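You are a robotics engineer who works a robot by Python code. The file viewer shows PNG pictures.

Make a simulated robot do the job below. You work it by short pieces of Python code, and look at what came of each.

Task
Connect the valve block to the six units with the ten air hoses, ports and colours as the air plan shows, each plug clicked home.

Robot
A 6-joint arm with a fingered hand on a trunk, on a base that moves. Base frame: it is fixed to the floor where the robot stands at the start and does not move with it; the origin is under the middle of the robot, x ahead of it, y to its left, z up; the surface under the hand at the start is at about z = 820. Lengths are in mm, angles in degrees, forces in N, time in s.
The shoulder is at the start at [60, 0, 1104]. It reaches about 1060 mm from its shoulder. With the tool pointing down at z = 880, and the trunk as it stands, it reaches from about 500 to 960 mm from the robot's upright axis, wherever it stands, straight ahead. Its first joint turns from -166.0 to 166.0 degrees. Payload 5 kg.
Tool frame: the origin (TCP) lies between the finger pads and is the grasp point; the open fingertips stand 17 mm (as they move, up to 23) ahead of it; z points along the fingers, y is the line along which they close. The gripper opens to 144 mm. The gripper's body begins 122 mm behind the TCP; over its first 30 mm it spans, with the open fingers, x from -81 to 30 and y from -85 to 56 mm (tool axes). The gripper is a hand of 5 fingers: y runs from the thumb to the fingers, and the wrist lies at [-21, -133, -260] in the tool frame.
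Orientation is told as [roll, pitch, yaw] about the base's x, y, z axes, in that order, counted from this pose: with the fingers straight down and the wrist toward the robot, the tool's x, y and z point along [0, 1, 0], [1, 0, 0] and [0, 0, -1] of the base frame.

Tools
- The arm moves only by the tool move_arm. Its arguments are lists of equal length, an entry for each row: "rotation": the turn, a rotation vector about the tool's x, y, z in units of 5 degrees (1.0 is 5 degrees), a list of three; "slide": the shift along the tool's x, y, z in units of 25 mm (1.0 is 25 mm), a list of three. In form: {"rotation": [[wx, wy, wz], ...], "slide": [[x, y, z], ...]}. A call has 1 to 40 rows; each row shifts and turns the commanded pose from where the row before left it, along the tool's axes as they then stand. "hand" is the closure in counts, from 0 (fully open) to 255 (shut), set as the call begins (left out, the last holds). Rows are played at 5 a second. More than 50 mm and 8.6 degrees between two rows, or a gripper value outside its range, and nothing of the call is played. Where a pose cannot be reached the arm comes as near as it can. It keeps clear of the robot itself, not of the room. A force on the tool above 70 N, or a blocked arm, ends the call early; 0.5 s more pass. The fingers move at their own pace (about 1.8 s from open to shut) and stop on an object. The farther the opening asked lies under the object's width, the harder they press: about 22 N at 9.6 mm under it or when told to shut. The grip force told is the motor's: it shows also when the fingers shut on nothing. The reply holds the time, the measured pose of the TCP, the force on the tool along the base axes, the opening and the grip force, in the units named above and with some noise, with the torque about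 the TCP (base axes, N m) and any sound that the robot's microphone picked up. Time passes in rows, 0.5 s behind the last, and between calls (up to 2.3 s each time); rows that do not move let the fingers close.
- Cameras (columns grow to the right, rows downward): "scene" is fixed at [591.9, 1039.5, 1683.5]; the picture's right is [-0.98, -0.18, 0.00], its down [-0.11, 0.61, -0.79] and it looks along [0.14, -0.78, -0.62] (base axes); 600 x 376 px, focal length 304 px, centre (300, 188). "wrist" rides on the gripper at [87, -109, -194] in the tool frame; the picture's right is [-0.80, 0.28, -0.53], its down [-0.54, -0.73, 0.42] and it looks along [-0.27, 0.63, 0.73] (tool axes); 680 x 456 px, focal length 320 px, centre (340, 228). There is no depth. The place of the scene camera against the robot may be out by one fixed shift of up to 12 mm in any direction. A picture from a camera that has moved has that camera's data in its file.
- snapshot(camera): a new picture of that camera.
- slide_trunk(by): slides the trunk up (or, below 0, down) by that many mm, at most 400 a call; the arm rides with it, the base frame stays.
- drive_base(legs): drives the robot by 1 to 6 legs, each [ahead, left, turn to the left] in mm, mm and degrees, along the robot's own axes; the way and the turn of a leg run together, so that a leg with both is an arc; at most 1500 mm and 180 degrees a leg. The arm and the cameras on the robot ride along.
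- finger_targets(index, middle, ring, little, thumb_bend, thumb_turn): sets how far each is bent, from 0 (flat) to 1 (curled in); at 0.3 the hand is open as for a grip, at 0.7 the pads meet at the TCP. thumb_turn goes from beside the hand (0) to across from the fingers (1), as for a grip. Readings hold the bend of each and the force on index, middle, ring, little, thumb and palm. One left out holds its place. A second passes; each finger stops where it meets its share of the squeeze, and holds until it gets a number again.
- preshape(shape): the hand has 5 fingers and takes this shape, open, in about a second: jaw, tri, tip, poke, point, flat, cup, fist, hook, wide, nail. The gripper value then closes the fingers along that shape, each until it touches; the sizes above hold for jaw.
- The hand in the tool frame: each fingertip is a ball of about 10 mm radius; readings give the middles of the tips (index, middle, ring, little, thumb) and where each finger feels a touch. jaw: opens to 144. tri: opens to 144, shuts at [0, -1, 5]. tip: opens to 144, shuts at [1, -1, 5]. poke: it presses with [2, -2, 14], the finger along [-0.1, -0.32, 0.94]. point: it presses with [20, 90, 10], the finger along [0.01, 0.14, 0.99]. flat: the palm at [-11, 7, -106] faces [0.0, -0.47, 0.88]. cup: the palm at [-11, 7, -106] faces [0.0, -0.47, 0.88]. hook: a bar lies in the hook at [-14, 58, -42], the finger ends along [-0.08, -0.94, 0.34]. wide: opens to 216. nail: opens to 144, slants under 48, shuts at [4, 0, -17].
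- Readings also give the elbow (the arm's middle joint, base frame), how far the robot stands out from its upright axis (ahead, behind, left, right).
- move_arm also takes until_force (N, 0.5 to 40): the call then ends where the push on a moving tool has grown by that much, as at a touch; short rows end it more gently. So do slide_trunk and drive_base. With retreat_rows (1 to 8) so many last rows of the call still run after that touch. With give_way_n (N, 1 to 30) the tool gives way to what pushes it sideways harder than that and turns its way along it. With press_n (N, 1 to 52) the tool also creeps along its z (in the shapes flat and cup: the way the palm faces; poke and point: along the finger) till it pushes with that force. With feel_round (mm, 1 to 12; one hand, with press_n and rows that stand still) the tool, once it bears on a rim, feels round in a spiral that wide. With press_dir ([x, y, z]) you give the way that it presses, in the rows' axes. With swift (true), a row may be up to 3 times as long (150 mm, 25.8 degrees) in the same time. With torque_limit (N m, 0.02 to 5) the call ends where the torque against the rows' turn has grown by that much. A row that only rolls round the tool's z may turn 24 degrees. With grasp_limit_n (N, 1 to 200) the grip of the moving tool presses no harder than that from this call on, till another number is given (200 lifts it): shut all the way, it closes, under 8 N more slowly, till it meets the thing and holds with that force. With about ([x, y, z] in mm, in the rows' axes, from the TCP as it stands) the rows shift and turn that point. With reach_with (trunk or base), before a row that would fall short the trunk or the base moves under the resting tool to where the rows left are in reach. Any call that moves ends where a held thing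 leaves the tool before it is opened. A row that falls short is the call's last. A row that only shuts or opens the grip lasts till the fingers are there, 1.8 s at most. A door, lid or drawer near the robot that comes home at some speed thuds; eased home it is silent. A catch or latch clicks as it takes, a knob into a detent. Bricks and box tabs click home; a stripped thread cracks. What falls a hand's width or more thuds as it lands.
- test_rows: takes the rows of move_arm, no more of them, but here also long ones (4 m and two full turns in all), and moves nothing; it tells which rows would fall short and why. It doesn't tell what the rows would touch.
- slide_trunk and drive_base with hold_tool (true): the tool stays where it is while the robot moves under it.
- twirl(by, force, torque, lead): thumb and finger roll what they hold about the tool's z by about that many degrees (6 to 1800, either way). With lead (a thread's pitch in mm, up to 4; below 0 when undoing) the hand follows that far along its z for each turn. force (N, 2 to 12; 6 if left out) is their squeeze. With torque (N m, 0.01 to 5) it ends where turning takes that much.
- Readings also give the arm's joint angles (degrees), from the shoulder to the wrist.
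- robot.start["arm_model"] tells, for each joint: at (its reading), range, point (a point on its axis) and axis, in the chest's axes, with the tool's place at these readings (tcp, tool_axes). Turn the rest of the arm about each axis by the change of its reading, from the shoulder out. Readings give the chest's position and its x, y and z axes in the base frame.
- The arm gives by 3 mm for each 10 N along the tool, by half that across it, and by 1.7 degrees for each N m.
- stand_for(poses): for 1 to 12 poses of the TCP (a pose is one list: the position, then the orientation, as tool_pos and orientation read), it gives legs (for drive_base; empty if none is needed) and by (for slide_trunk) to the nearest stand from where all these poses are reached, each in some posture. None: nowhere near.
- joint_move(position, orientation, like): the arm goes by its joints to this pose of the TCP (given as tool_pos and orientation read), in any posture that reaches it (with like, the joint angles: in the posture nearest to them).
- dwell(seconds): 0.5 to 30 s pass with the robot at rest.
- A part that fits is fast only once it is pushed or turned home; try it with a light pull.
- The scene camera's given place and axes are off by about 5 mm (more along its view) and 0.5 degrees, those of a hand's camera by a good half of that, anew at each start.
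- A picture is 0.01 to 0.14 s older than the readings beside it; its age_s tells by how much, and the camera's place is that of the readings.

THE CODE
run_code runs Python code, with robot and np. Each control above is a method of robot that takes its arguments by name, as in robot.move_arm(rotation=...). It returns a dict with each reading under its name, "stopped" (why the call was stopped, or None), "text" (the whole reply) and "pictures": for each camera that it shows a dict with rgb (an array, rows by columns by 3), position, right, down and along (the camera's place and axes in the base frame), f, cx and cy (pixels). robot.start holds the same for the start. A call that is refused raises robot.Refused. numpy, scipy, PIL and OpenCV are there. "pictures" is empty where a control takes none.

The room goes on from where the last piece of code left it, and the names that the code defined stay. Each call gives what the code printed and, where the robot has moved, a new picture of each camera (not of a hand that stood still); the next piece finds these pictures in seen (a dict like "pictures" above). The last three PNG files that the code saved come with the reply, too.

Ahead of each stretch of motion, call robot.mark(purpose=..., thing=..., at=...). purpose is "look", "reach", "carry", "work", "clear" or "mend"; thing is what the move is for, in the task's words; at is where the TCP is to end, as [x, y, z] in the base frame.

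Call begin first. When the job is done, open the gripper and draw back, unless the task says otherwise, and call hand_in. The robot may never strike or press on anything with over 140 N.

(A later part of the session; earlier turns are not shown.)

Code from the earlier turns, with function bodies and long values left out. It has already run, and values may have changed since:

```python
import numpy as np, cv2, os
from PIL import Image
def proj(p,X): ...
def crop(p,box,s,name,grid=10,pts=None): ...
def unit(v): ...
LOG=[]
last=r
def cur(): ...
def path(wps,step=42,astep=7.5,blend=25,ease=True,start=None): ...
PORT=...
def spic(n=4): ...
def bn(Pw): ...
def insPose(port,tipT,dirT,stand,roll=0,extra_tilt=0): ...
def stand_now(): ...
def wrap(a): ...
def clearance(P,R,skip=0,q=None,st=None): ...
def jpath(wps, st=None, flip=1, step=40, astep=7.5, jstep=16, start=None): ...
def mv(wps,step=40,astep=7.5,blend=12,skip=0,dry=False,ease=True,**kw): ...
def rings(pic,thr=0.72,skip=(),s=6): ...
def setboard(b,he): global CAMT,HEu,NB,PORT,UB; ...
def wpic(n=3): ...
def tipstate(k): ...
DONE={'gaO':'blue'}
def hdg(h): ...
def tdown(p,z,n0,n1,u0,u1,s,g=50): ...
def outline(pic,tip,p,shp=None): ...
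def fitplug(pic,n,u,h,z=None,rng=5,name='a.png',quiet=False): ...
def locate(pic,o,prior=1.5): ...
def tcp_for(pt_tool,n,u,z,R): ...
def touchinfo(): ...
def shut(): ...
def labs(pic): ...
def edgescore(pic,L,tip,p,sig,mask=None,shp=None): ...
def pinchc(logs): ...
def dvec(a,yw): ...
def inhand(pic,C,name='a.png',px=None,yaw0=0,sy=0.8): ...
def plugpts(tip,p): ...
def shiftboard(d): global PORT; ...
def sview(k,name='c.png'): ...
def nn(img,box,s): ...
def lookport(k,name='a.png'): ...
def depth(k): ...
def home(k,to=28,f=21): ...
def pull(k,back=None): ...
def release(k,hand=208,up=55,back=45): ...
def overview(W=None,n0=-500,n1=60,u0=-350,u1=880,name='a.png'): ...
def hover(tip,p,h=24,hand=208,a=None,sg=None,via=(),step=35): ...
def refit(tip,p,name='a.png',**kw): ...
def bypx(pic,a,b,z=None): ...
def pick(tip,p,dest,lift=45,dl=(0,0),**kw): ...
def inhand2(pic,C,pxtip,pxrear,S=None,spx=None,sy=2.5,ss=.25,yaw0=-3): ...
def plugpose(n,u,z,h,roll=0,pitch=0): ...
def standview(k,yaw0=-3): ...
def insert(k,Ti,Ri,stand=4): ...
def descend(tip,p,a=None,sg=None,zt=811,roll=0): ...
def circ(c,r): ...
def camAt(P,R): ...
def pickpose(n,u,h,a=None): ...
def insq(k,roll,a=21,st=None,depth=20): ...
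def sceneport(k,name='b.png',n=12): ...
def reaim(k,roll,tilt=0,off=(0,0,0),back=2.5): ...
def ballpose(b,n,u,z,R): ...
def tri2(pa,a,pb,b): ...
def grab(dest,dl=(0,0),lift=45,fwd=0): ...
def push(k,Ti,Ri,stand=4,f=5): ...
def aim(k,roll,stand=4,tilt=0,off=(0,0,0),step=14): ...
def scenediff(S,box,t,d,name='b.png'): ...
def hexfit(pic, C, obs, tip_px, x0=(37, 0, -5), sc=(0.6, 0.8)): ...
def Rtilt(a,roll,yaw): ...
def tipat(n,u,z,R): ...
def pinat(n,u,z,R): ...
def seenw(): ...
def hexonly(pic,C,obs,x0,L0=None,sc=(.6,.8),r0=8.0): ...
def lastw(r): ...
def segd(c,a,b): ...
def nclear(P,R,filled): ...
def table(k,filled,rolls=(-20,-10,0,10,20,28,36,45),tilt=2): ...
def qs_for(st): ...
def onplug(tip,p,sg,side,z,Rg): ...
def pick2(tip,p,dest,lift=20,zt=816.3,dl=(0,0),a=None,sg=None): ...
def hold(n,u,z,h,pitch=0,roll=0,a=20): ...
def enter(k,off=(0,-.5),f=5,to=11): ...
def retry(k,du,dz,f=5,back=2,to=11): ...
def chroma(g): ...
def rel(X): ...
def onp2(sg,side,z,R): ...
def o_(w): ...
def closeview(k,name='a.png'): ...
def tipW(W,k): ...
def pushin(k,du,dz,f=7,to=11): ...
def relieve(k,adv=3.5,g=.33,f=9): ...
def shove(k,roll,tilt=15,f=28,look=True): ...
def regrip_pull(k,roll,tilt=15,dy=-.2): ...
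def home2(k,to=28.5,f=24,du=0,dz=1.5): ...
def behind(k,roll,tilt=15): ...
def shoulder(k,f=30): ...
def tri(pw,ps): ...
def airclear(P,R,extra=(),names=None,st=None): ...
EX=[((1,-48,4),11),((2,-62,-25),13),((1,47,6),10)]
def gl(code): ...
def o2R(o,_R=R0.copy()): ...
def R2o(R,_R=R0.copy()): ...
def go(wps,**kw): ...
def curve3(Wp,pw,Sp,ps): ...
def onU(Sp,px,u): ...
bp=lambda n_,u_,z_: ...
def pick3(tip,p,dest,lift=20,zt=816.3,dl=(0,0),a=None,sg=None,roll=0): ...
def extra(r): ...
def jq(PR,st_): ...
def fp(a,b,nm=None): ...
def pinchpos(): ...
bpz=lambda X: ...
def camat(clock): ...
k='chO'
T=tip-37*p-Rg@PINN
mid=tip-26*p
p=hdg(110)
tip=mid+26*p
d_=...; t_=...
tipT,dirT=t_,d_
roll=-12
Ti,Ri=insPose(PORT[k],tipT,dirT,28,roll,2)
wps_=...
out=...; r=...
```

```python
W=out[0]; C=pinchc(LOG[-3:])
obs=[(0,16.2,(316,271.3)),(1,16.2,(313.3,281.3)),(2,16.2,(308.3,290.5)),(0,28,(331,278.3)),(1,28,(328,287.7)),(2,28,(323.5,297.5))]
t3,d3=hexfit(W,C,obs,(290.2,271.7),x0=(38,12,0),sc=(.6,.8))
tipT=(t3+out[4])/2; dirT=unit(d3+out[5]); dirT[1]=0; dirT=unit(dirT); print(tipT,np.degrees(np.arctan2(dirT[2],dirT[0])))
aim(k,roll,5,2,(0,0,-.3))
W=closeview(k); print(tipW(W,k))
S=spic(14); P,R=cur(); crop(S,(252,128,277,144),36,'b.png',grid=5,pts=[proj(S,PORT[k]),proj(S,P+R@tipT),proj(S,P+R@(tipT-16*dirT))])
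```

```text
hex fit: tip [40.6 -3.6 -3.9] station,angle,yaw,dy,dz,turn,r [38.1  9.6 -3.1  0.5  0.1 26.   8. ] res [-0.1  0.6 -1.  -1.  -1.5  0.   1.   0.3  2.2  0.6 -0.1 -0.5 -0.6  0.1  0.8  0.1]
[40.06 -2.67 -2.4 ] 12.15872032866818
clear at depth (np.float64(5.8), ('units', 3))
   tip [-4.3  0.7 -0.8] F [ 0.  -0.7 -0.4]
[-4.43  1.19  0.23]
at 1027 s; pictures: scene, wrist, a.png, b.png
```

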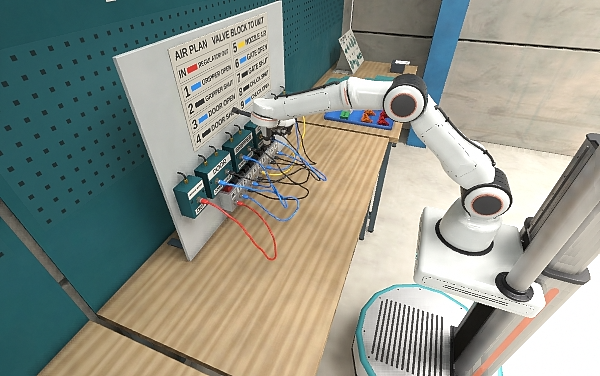

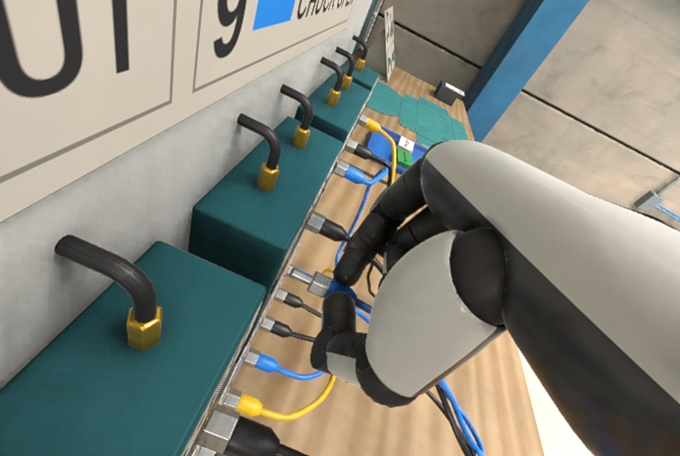

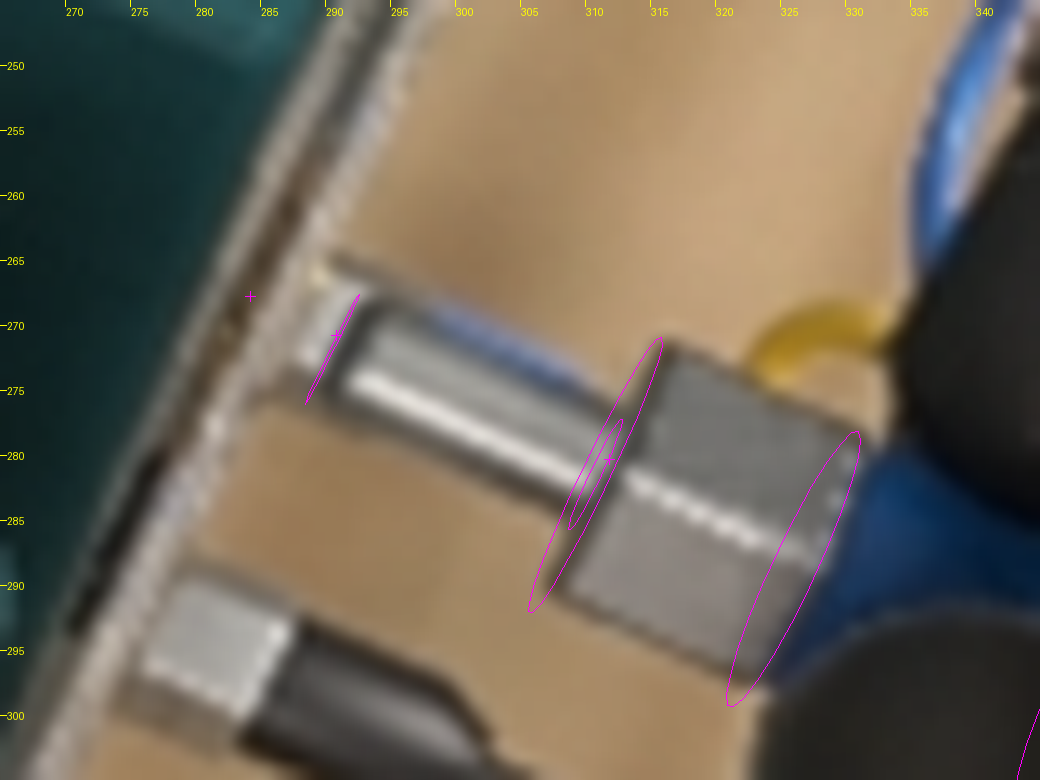

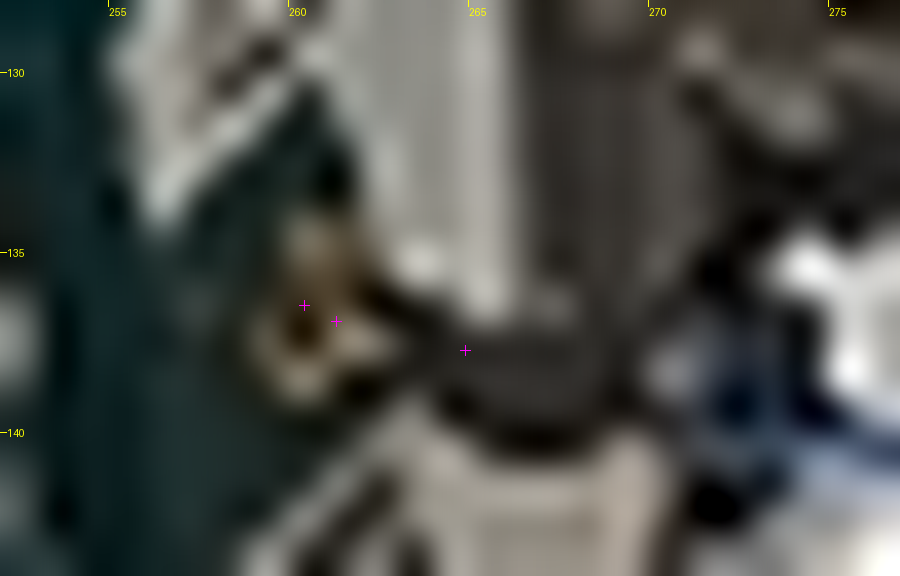

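```python
ok=pushin(k,-1.1,0.5); print(ok,last['finger forces'],last['touch'],last['grip_width'],last['wrist_torque'])
W=closeview(k)
```

```text
tip [11.8  0.3  1. ] F [-3.6  0.7 -1.1]
True [15.5, 0.0, 0.0, 0.0, 16.5, 0.0] [[2.0, 5.3, -8.9], None, None, None, [1.5, -9.1, -9.0]] 4.8 [-0.01, -0.01, 0.05]
at 1029 s; pictures: scene, wrist, a.png
```

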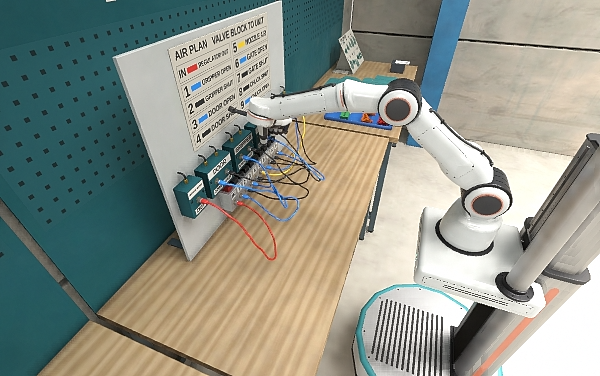

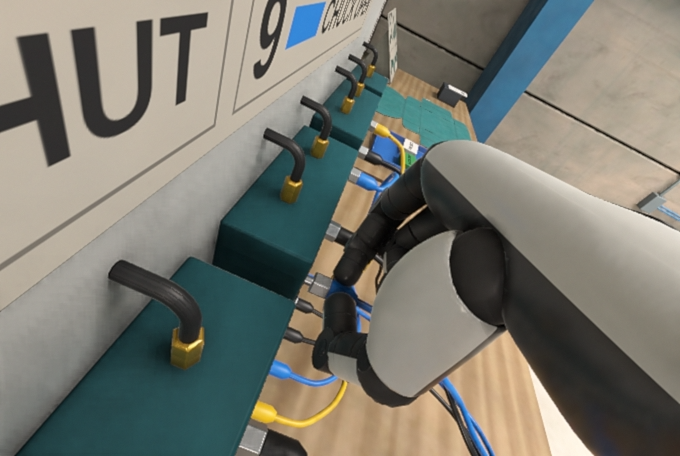

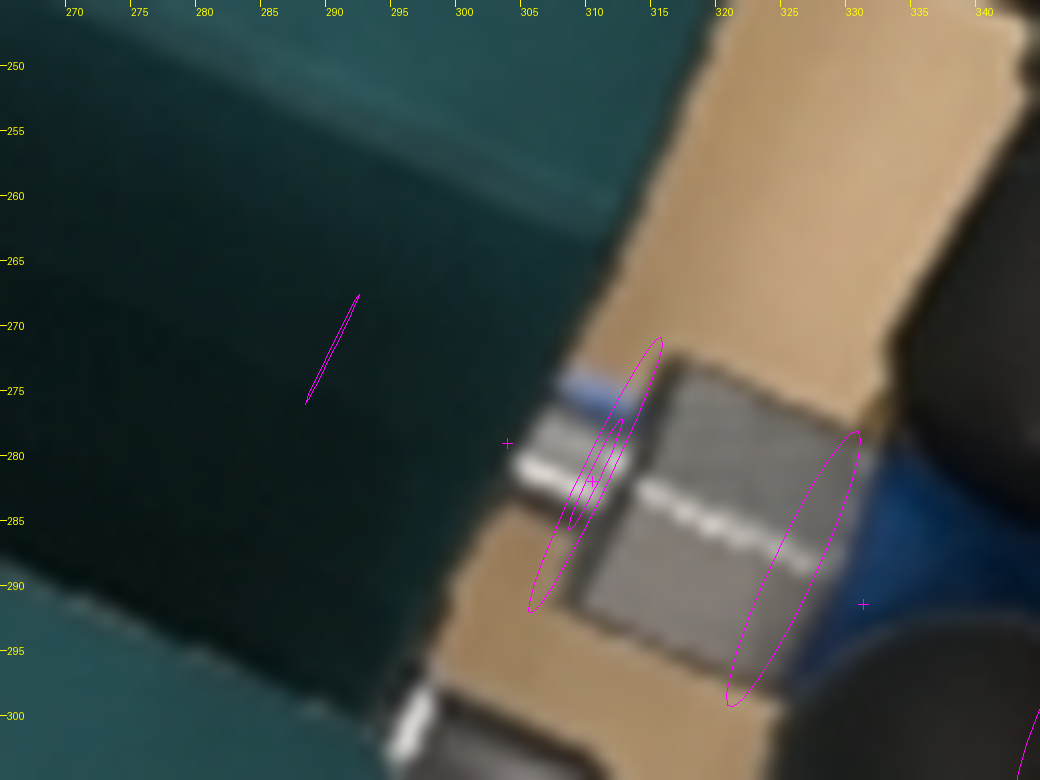

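```python
s=home2(k,to=28.5,f=23,dz=0.8); print('snap',s,pinchpos(),last['grip_width'],last['wrist_torque'])
```

```text
>> heard: snap
   tip [24.7  1.6  1.2] F [-10.3   3.4  -1. ]
[19.7, 0.0, 0.0, 0.1, 23.5, 0.0] [[0.6, 5.1, -9.0], None, None, None, [1.1, -7.9, -10.6]]
snap True [-15.2  -0.1  -1. ] 5.3 [-0.06, -0.09, 0.07]
at 1031 s; pictures: scene, wrist
```

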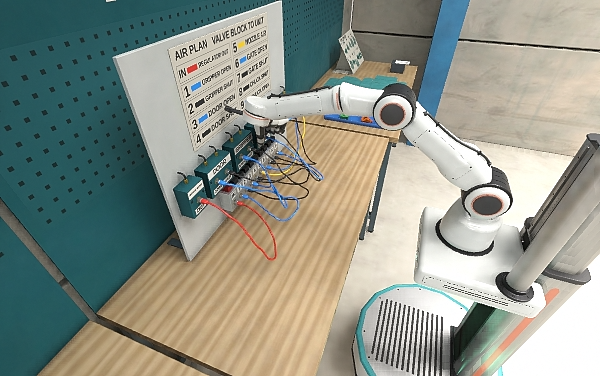

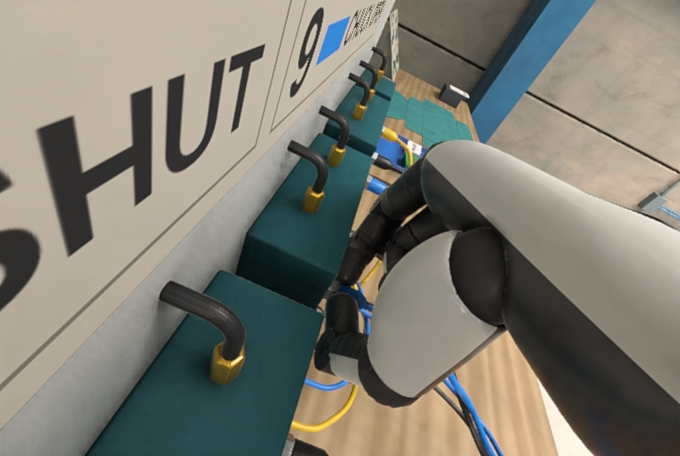

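```python
ok=pull(k); print(last['finger forces'],last['touch'],last['grip_width'])
if ok:
    wp=release(k,up=55,back=60)
    r=go(wp,step=25,blend=10,quiet=True); print(bn(cur()[0]),r['force'])
    W1=wpic(2); crop(W1,(120,100,420,456),3,'a.png',grid=20)
    wps_=[o_(hold(-230,130,1170,25,0,-5,a=15)),o_(hold(-375,110,1120,62,0,0,a=15))]
    print([min(v[0] for v in airclear(P_,R_,extra=EX).values()) for P_,R_ in path(jpath(wps_),40,7.5,30,True)])
    if mv(wps_,blend=30,dry=True):
        robot.mark(purpose='clear',thing='hand, away from the finished hoses',at=wps_[-1][0].round().tolist())
        r=mv(wps_,blend=30,hand=0,still=2,quiet=True); print(r['grip_width'],r['force'])
        W=wpic(4); crop(W,(0,0,680,456),2,'b.png',grid=50)
```

```text
tip [21.8  1.4  1.1] F [ 5.8  1.8 -1.4]
   pull holds 5.8
[20.0, 0.1, 0.0, 0.1, 21.9, 0.0] [[0.8, 5.0, -10.6], None, None, None, [1.9, -8.9, -9.2]] 4.6
   open 10.2 [0.0, 0.0, 0.0, 0.1, 0.0, 0.0] [-0.3, 0.6, 0.6]
[ -80.34  139.61 1115.5 ] [-0.6, 0.1, -0.3]
[52, 65, 83, 104, 120, 125, 127, 130, 136, 144, 147]
CHECK True 11 rows; qmin [ -1. -15.   0.  81. -74.  40. -39.] qmax [ 39.  28.   0. 130.  24.  77.  89.] dq 21.0 clear (np.float64(89.9), ('units', 1)) row 0
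CHECK True 11 rows; qmin [ -1. -15.   0.  81. -74.  40. -39.] qmax [ 39.  28.   0. 130.  24.  77.  89.] dq 21.0 clear (np.float64(89.9), ('units', 1)) row 0
144.3 [0.0, -0.4, 0.2]
at 1038 s; pictures: scene, wrist, a.png, b.png
```

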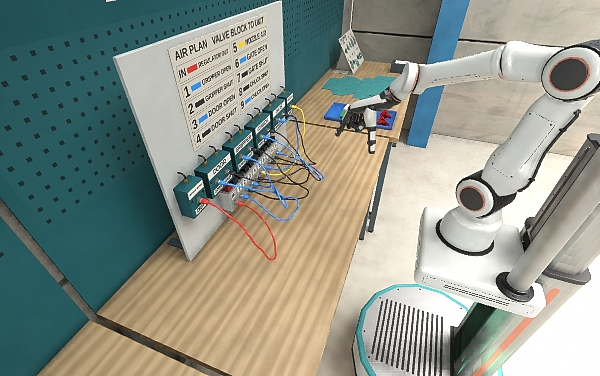

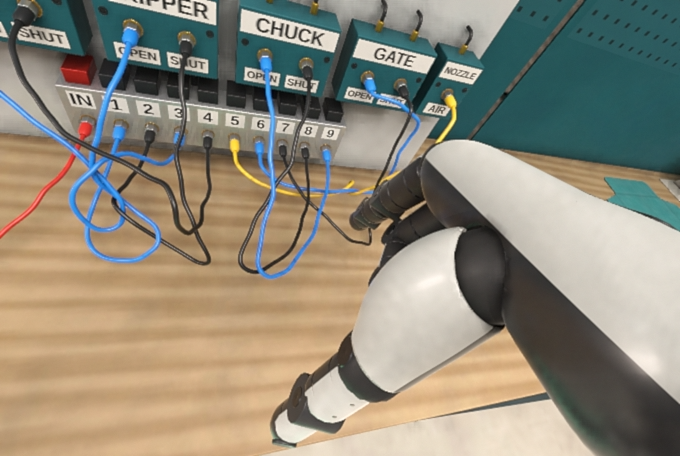

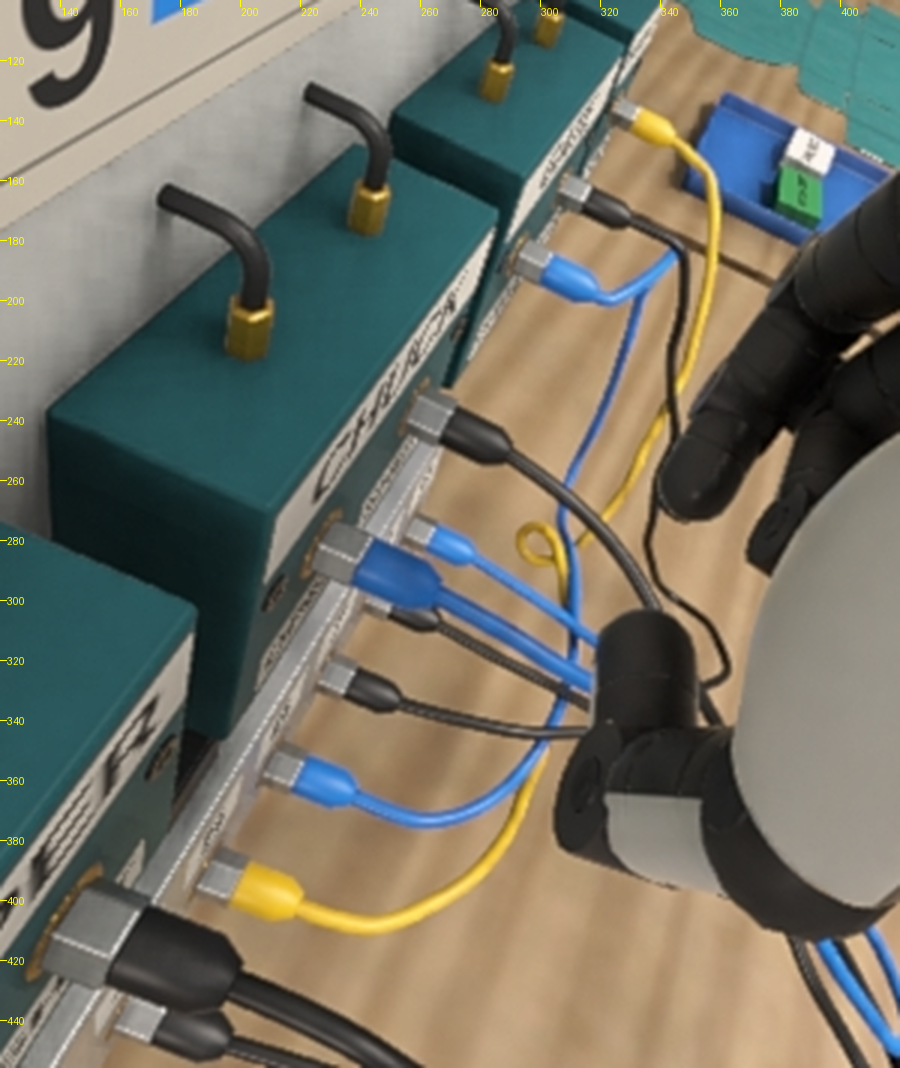

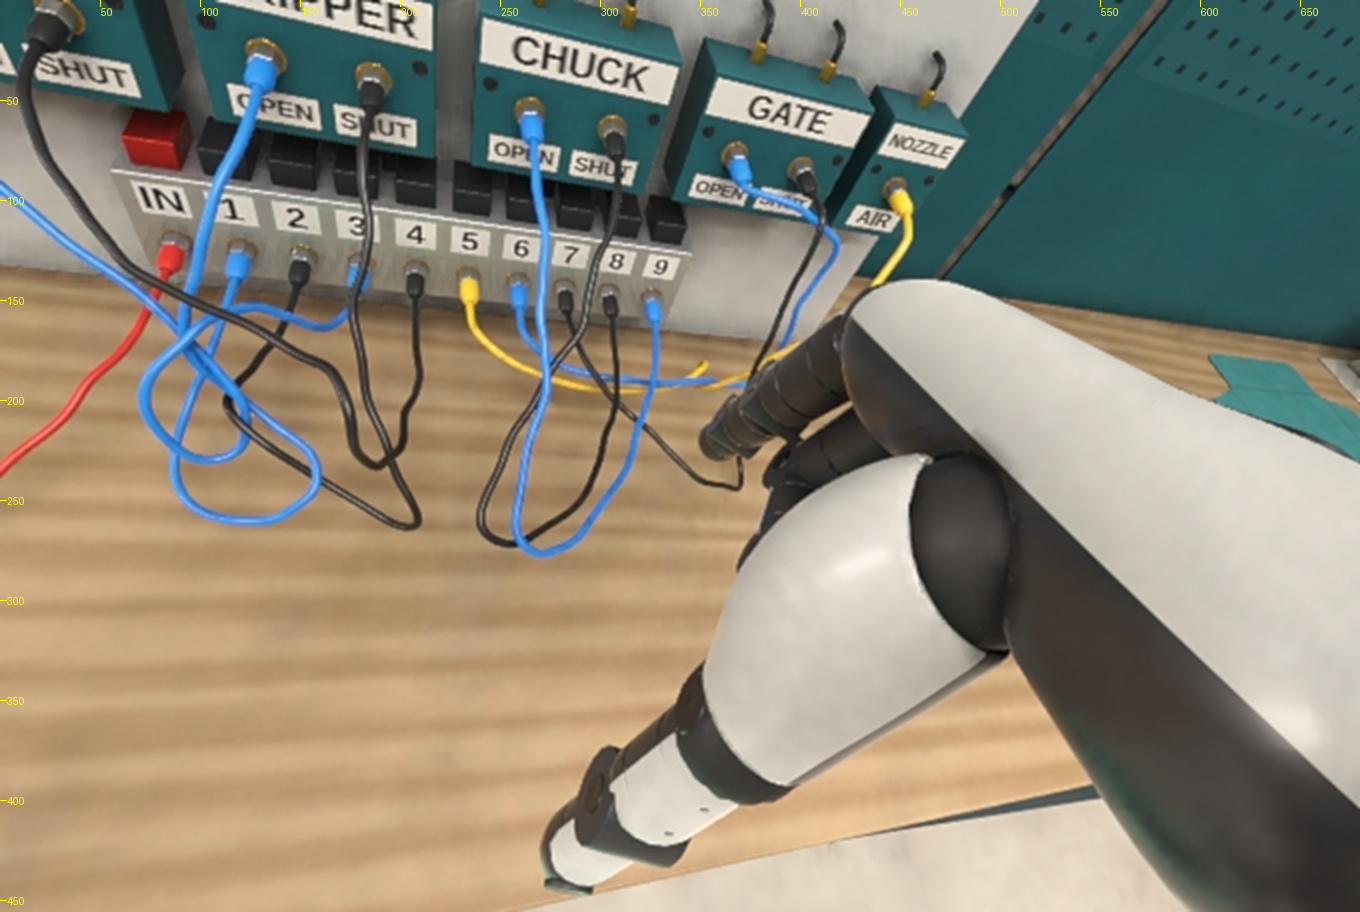

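```python
W=wpic(6); crop(W,(30,90,230,280),6,'a.png',grid=20)
S=spic(14); crop(S,(170,85,340,270),6,'b.png',grid=20); crop(S,(160,30,290,170),8,'c.png',grid=20)
print(DONE,len(DONE)); print(last['text'])
```

```text
{'gaO': 'blue', 'v1': 'blue', 'v2': 'black', 'reg': 'red', 'v3': 'blue', 'v4': 'black', 'vIN': 'red', 'doO': 'blue', 'grS': 'black', 'grO': 'blue', 'doS': 'black', 'v5': 'yellow', 'v6': 'blue', 'noz': 'yellow', 'v7': 'black', 'gaS': 'black', 'v8': 'black', 'chS': 'black', 'v9': 'blue', 'chO': 'blue'} 20
clock: 1038.0
tool_pos: [563.7, 44.2, 1110.0]
orientation: [15.0, 0.1, -39.1]
force: [0.0, -0.4, 0.2]
mean force: [-0.12, 0.2, -0.02]
wrist_torque: [0.02, 0.0, -0.02]
grip_width: 144.3
gripper_force: 0.0
shape: nail
bend: [0.3, 0.93, 0.95, 0.96, 0.31, 0.97]
finger forces: [0.0, 0.0, 0.0, 0.0, 0.0, 0.1]
fingertips: [[-0.1, 81.1, 4.4], [-12.2, -4.6, -67.4], [-34.4, -10.2, -79.0], [-51.2, -12.6, -87.8], [-0.1, -83.6, 2.4]]
joint angles: [38.4, -16.0, 0.0, 130.1, 22.6, 40.5, -37.9]
elbow: [153.2, 358.6, 1487.0]
joints allow a turn about the tool's z of: [0.0, -100.0]
trunk travel left (down, up): [-548.0, 42.0]
robot x, y, heading: [129.1, 323.4, -11.2]
stands out: [566.0, 319.0, 319.0, 319.0]
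chest position: [131.7, 323.1, 1137.8]
chest axes: [[0.9813, -0.1924, -0.0002], [0.1924, 0.9813, 0.0], [0.0002, 0.0, 1.0]]
stops so far: 2, the hardest at 79 N
at 1038 s; pictures: a.png, b.png, c.png
```

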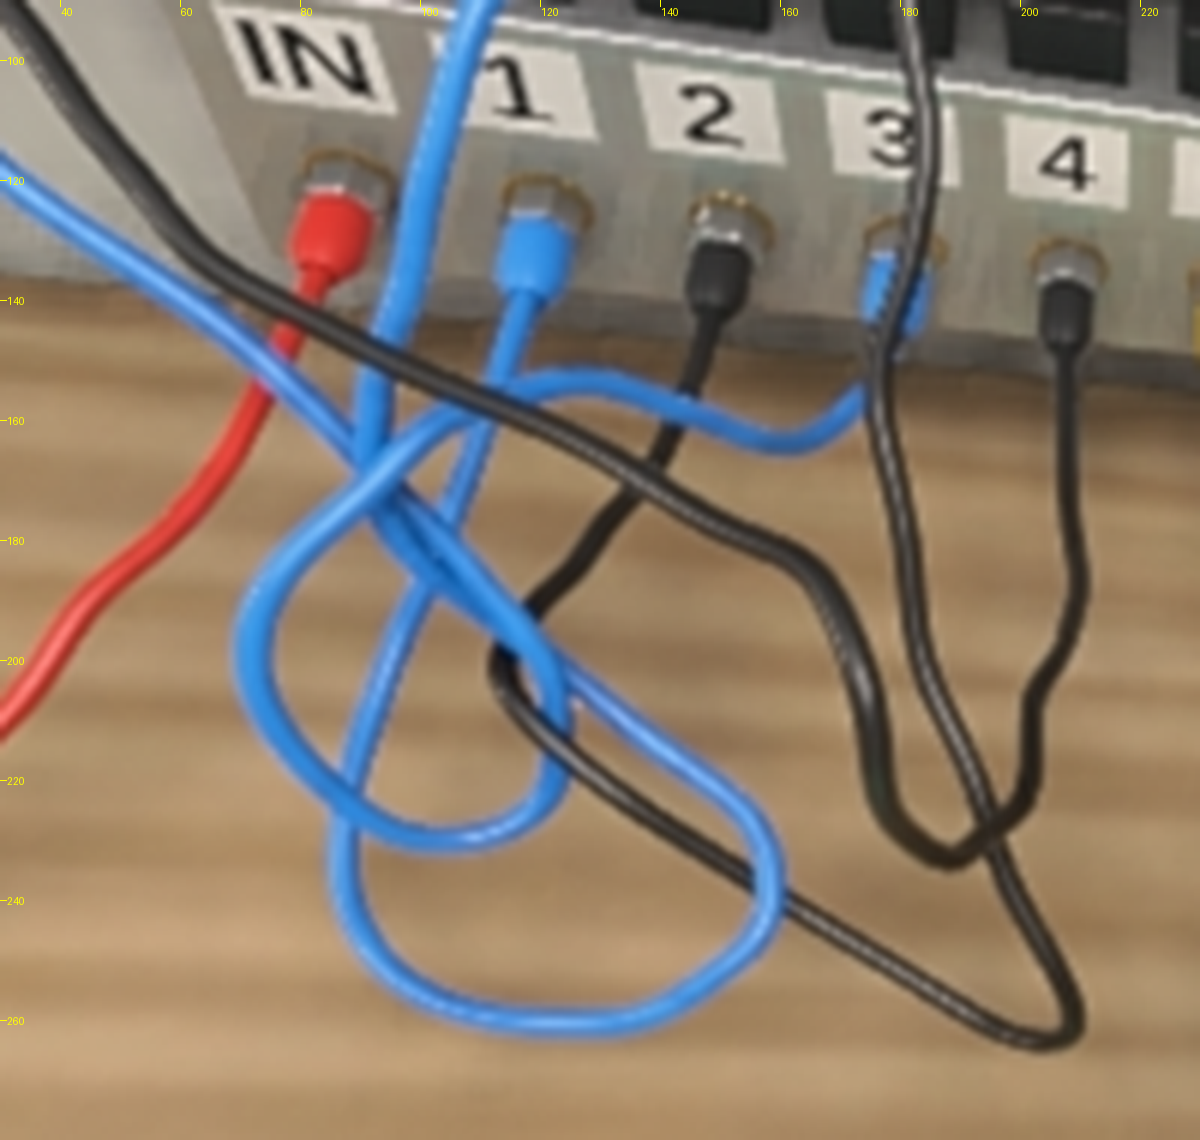

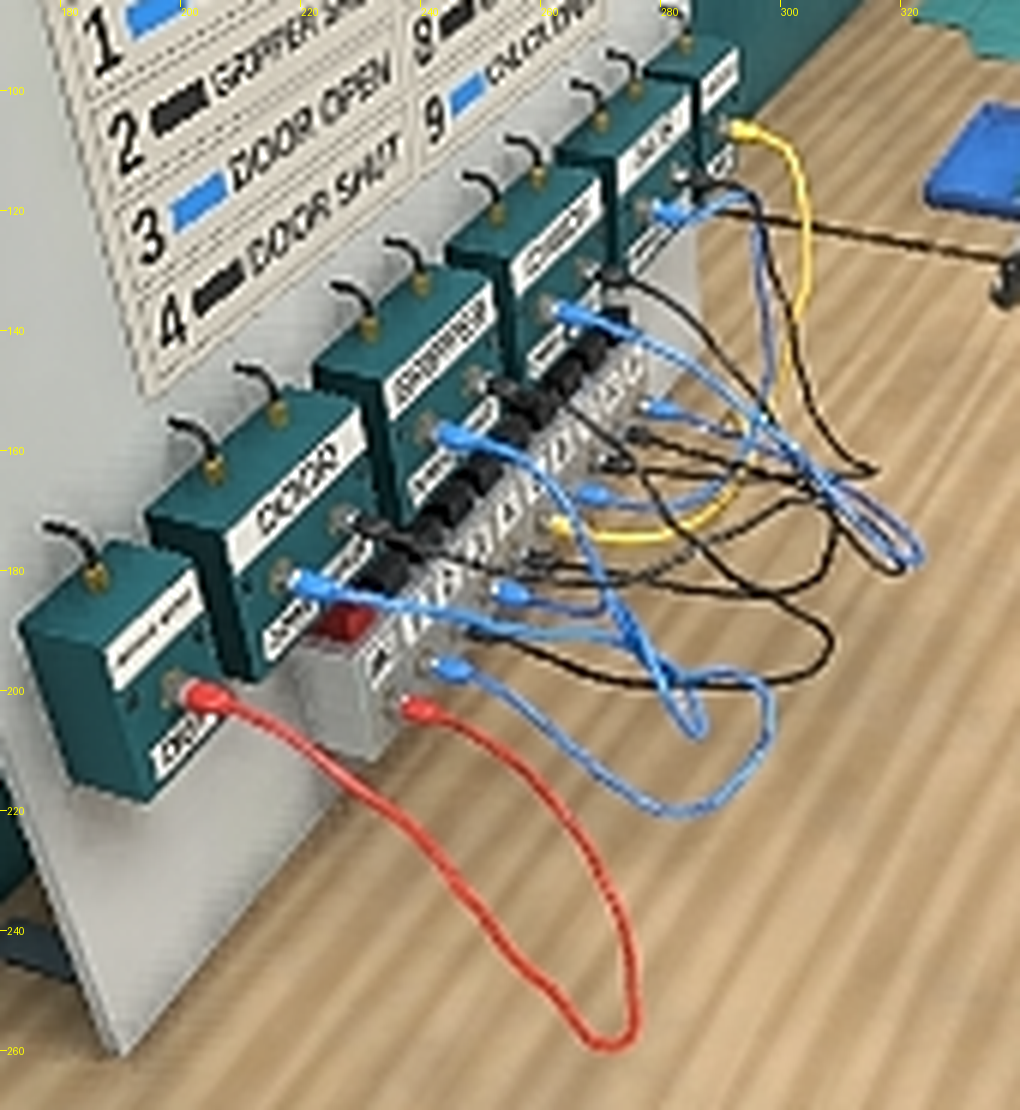

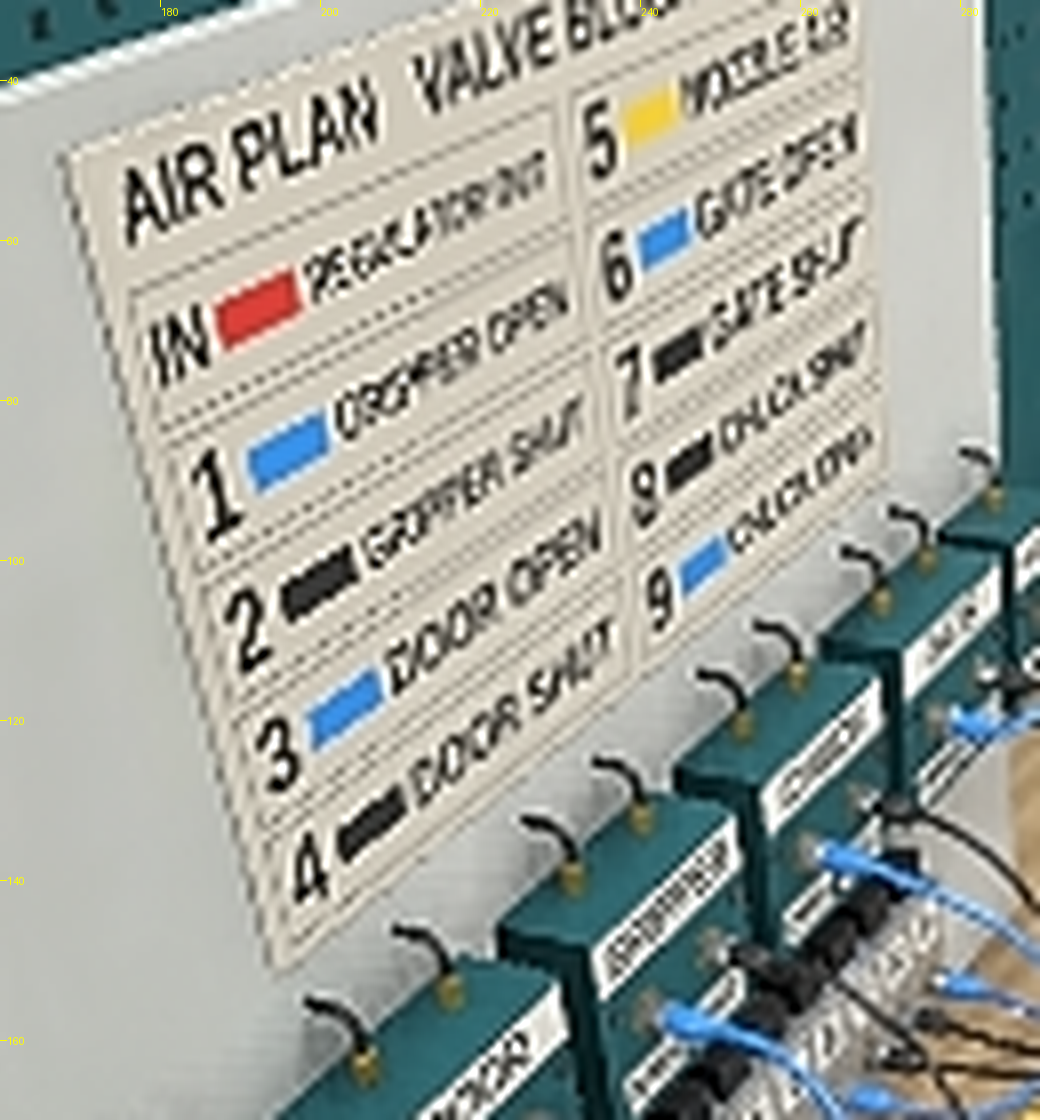

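```python
W=wpic(12); im_=np.asarray(W['rgb']).astype(float)[145:225,70:150]
out_=Image.new('RGB',(1600,800))
big=cv2.resize(im_,None,fx=10,fy=10,interpolation=cv2.INTER_LANCZOS4); out_.paste(Image.fromarray(np.clip(big,0,255).astype(np.uint8)),(0,0))
g_=big[...,1]; g_=np.clip((g_-80)/(190-80),0,1)*255; out_.paste(Image.fromarray(g_.astype(np.uint8)).convert('RGB'),(800,0)); out_.save('a.png')
S=spic(20); im_=np.asarray(S['rgb']).astype(float)[172:215,255:305]; big=cv2.resize(im_,None,fx=20,fy=20,interpolation=cv2.INTER_LANCZOS4); Image.fromarray(np.clip(big,0,255).astype(np.uint8)).save('b.png')
```

```text
at 1038 s; pictures: a.png, b.png
```

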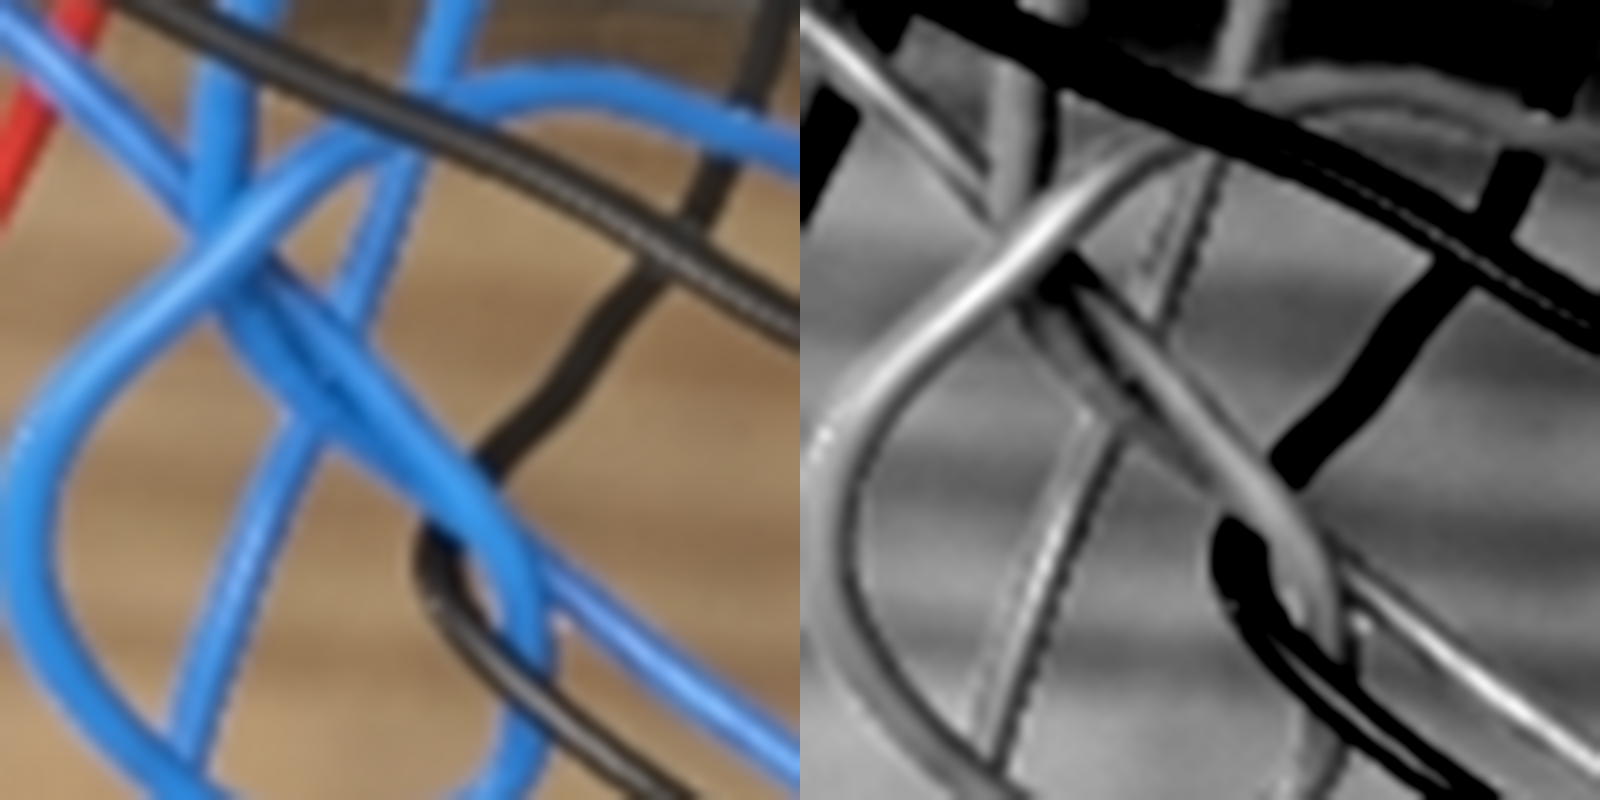

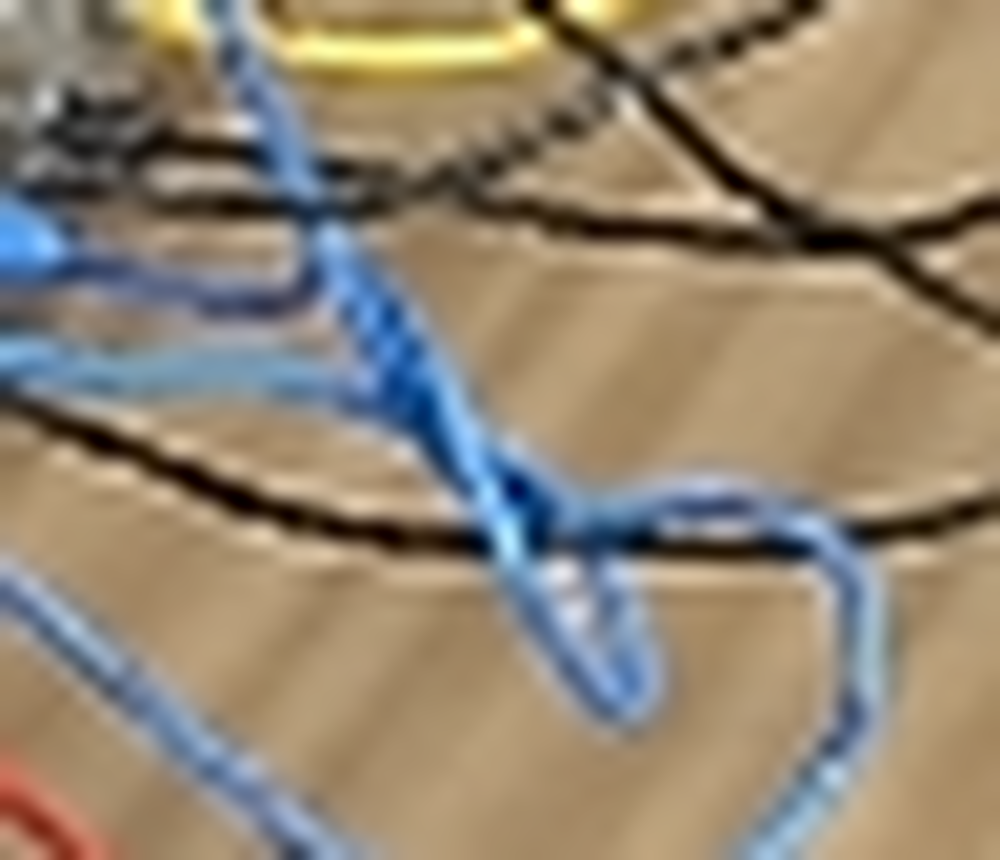

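Request:
hand_in()

```text
Handed in.
```

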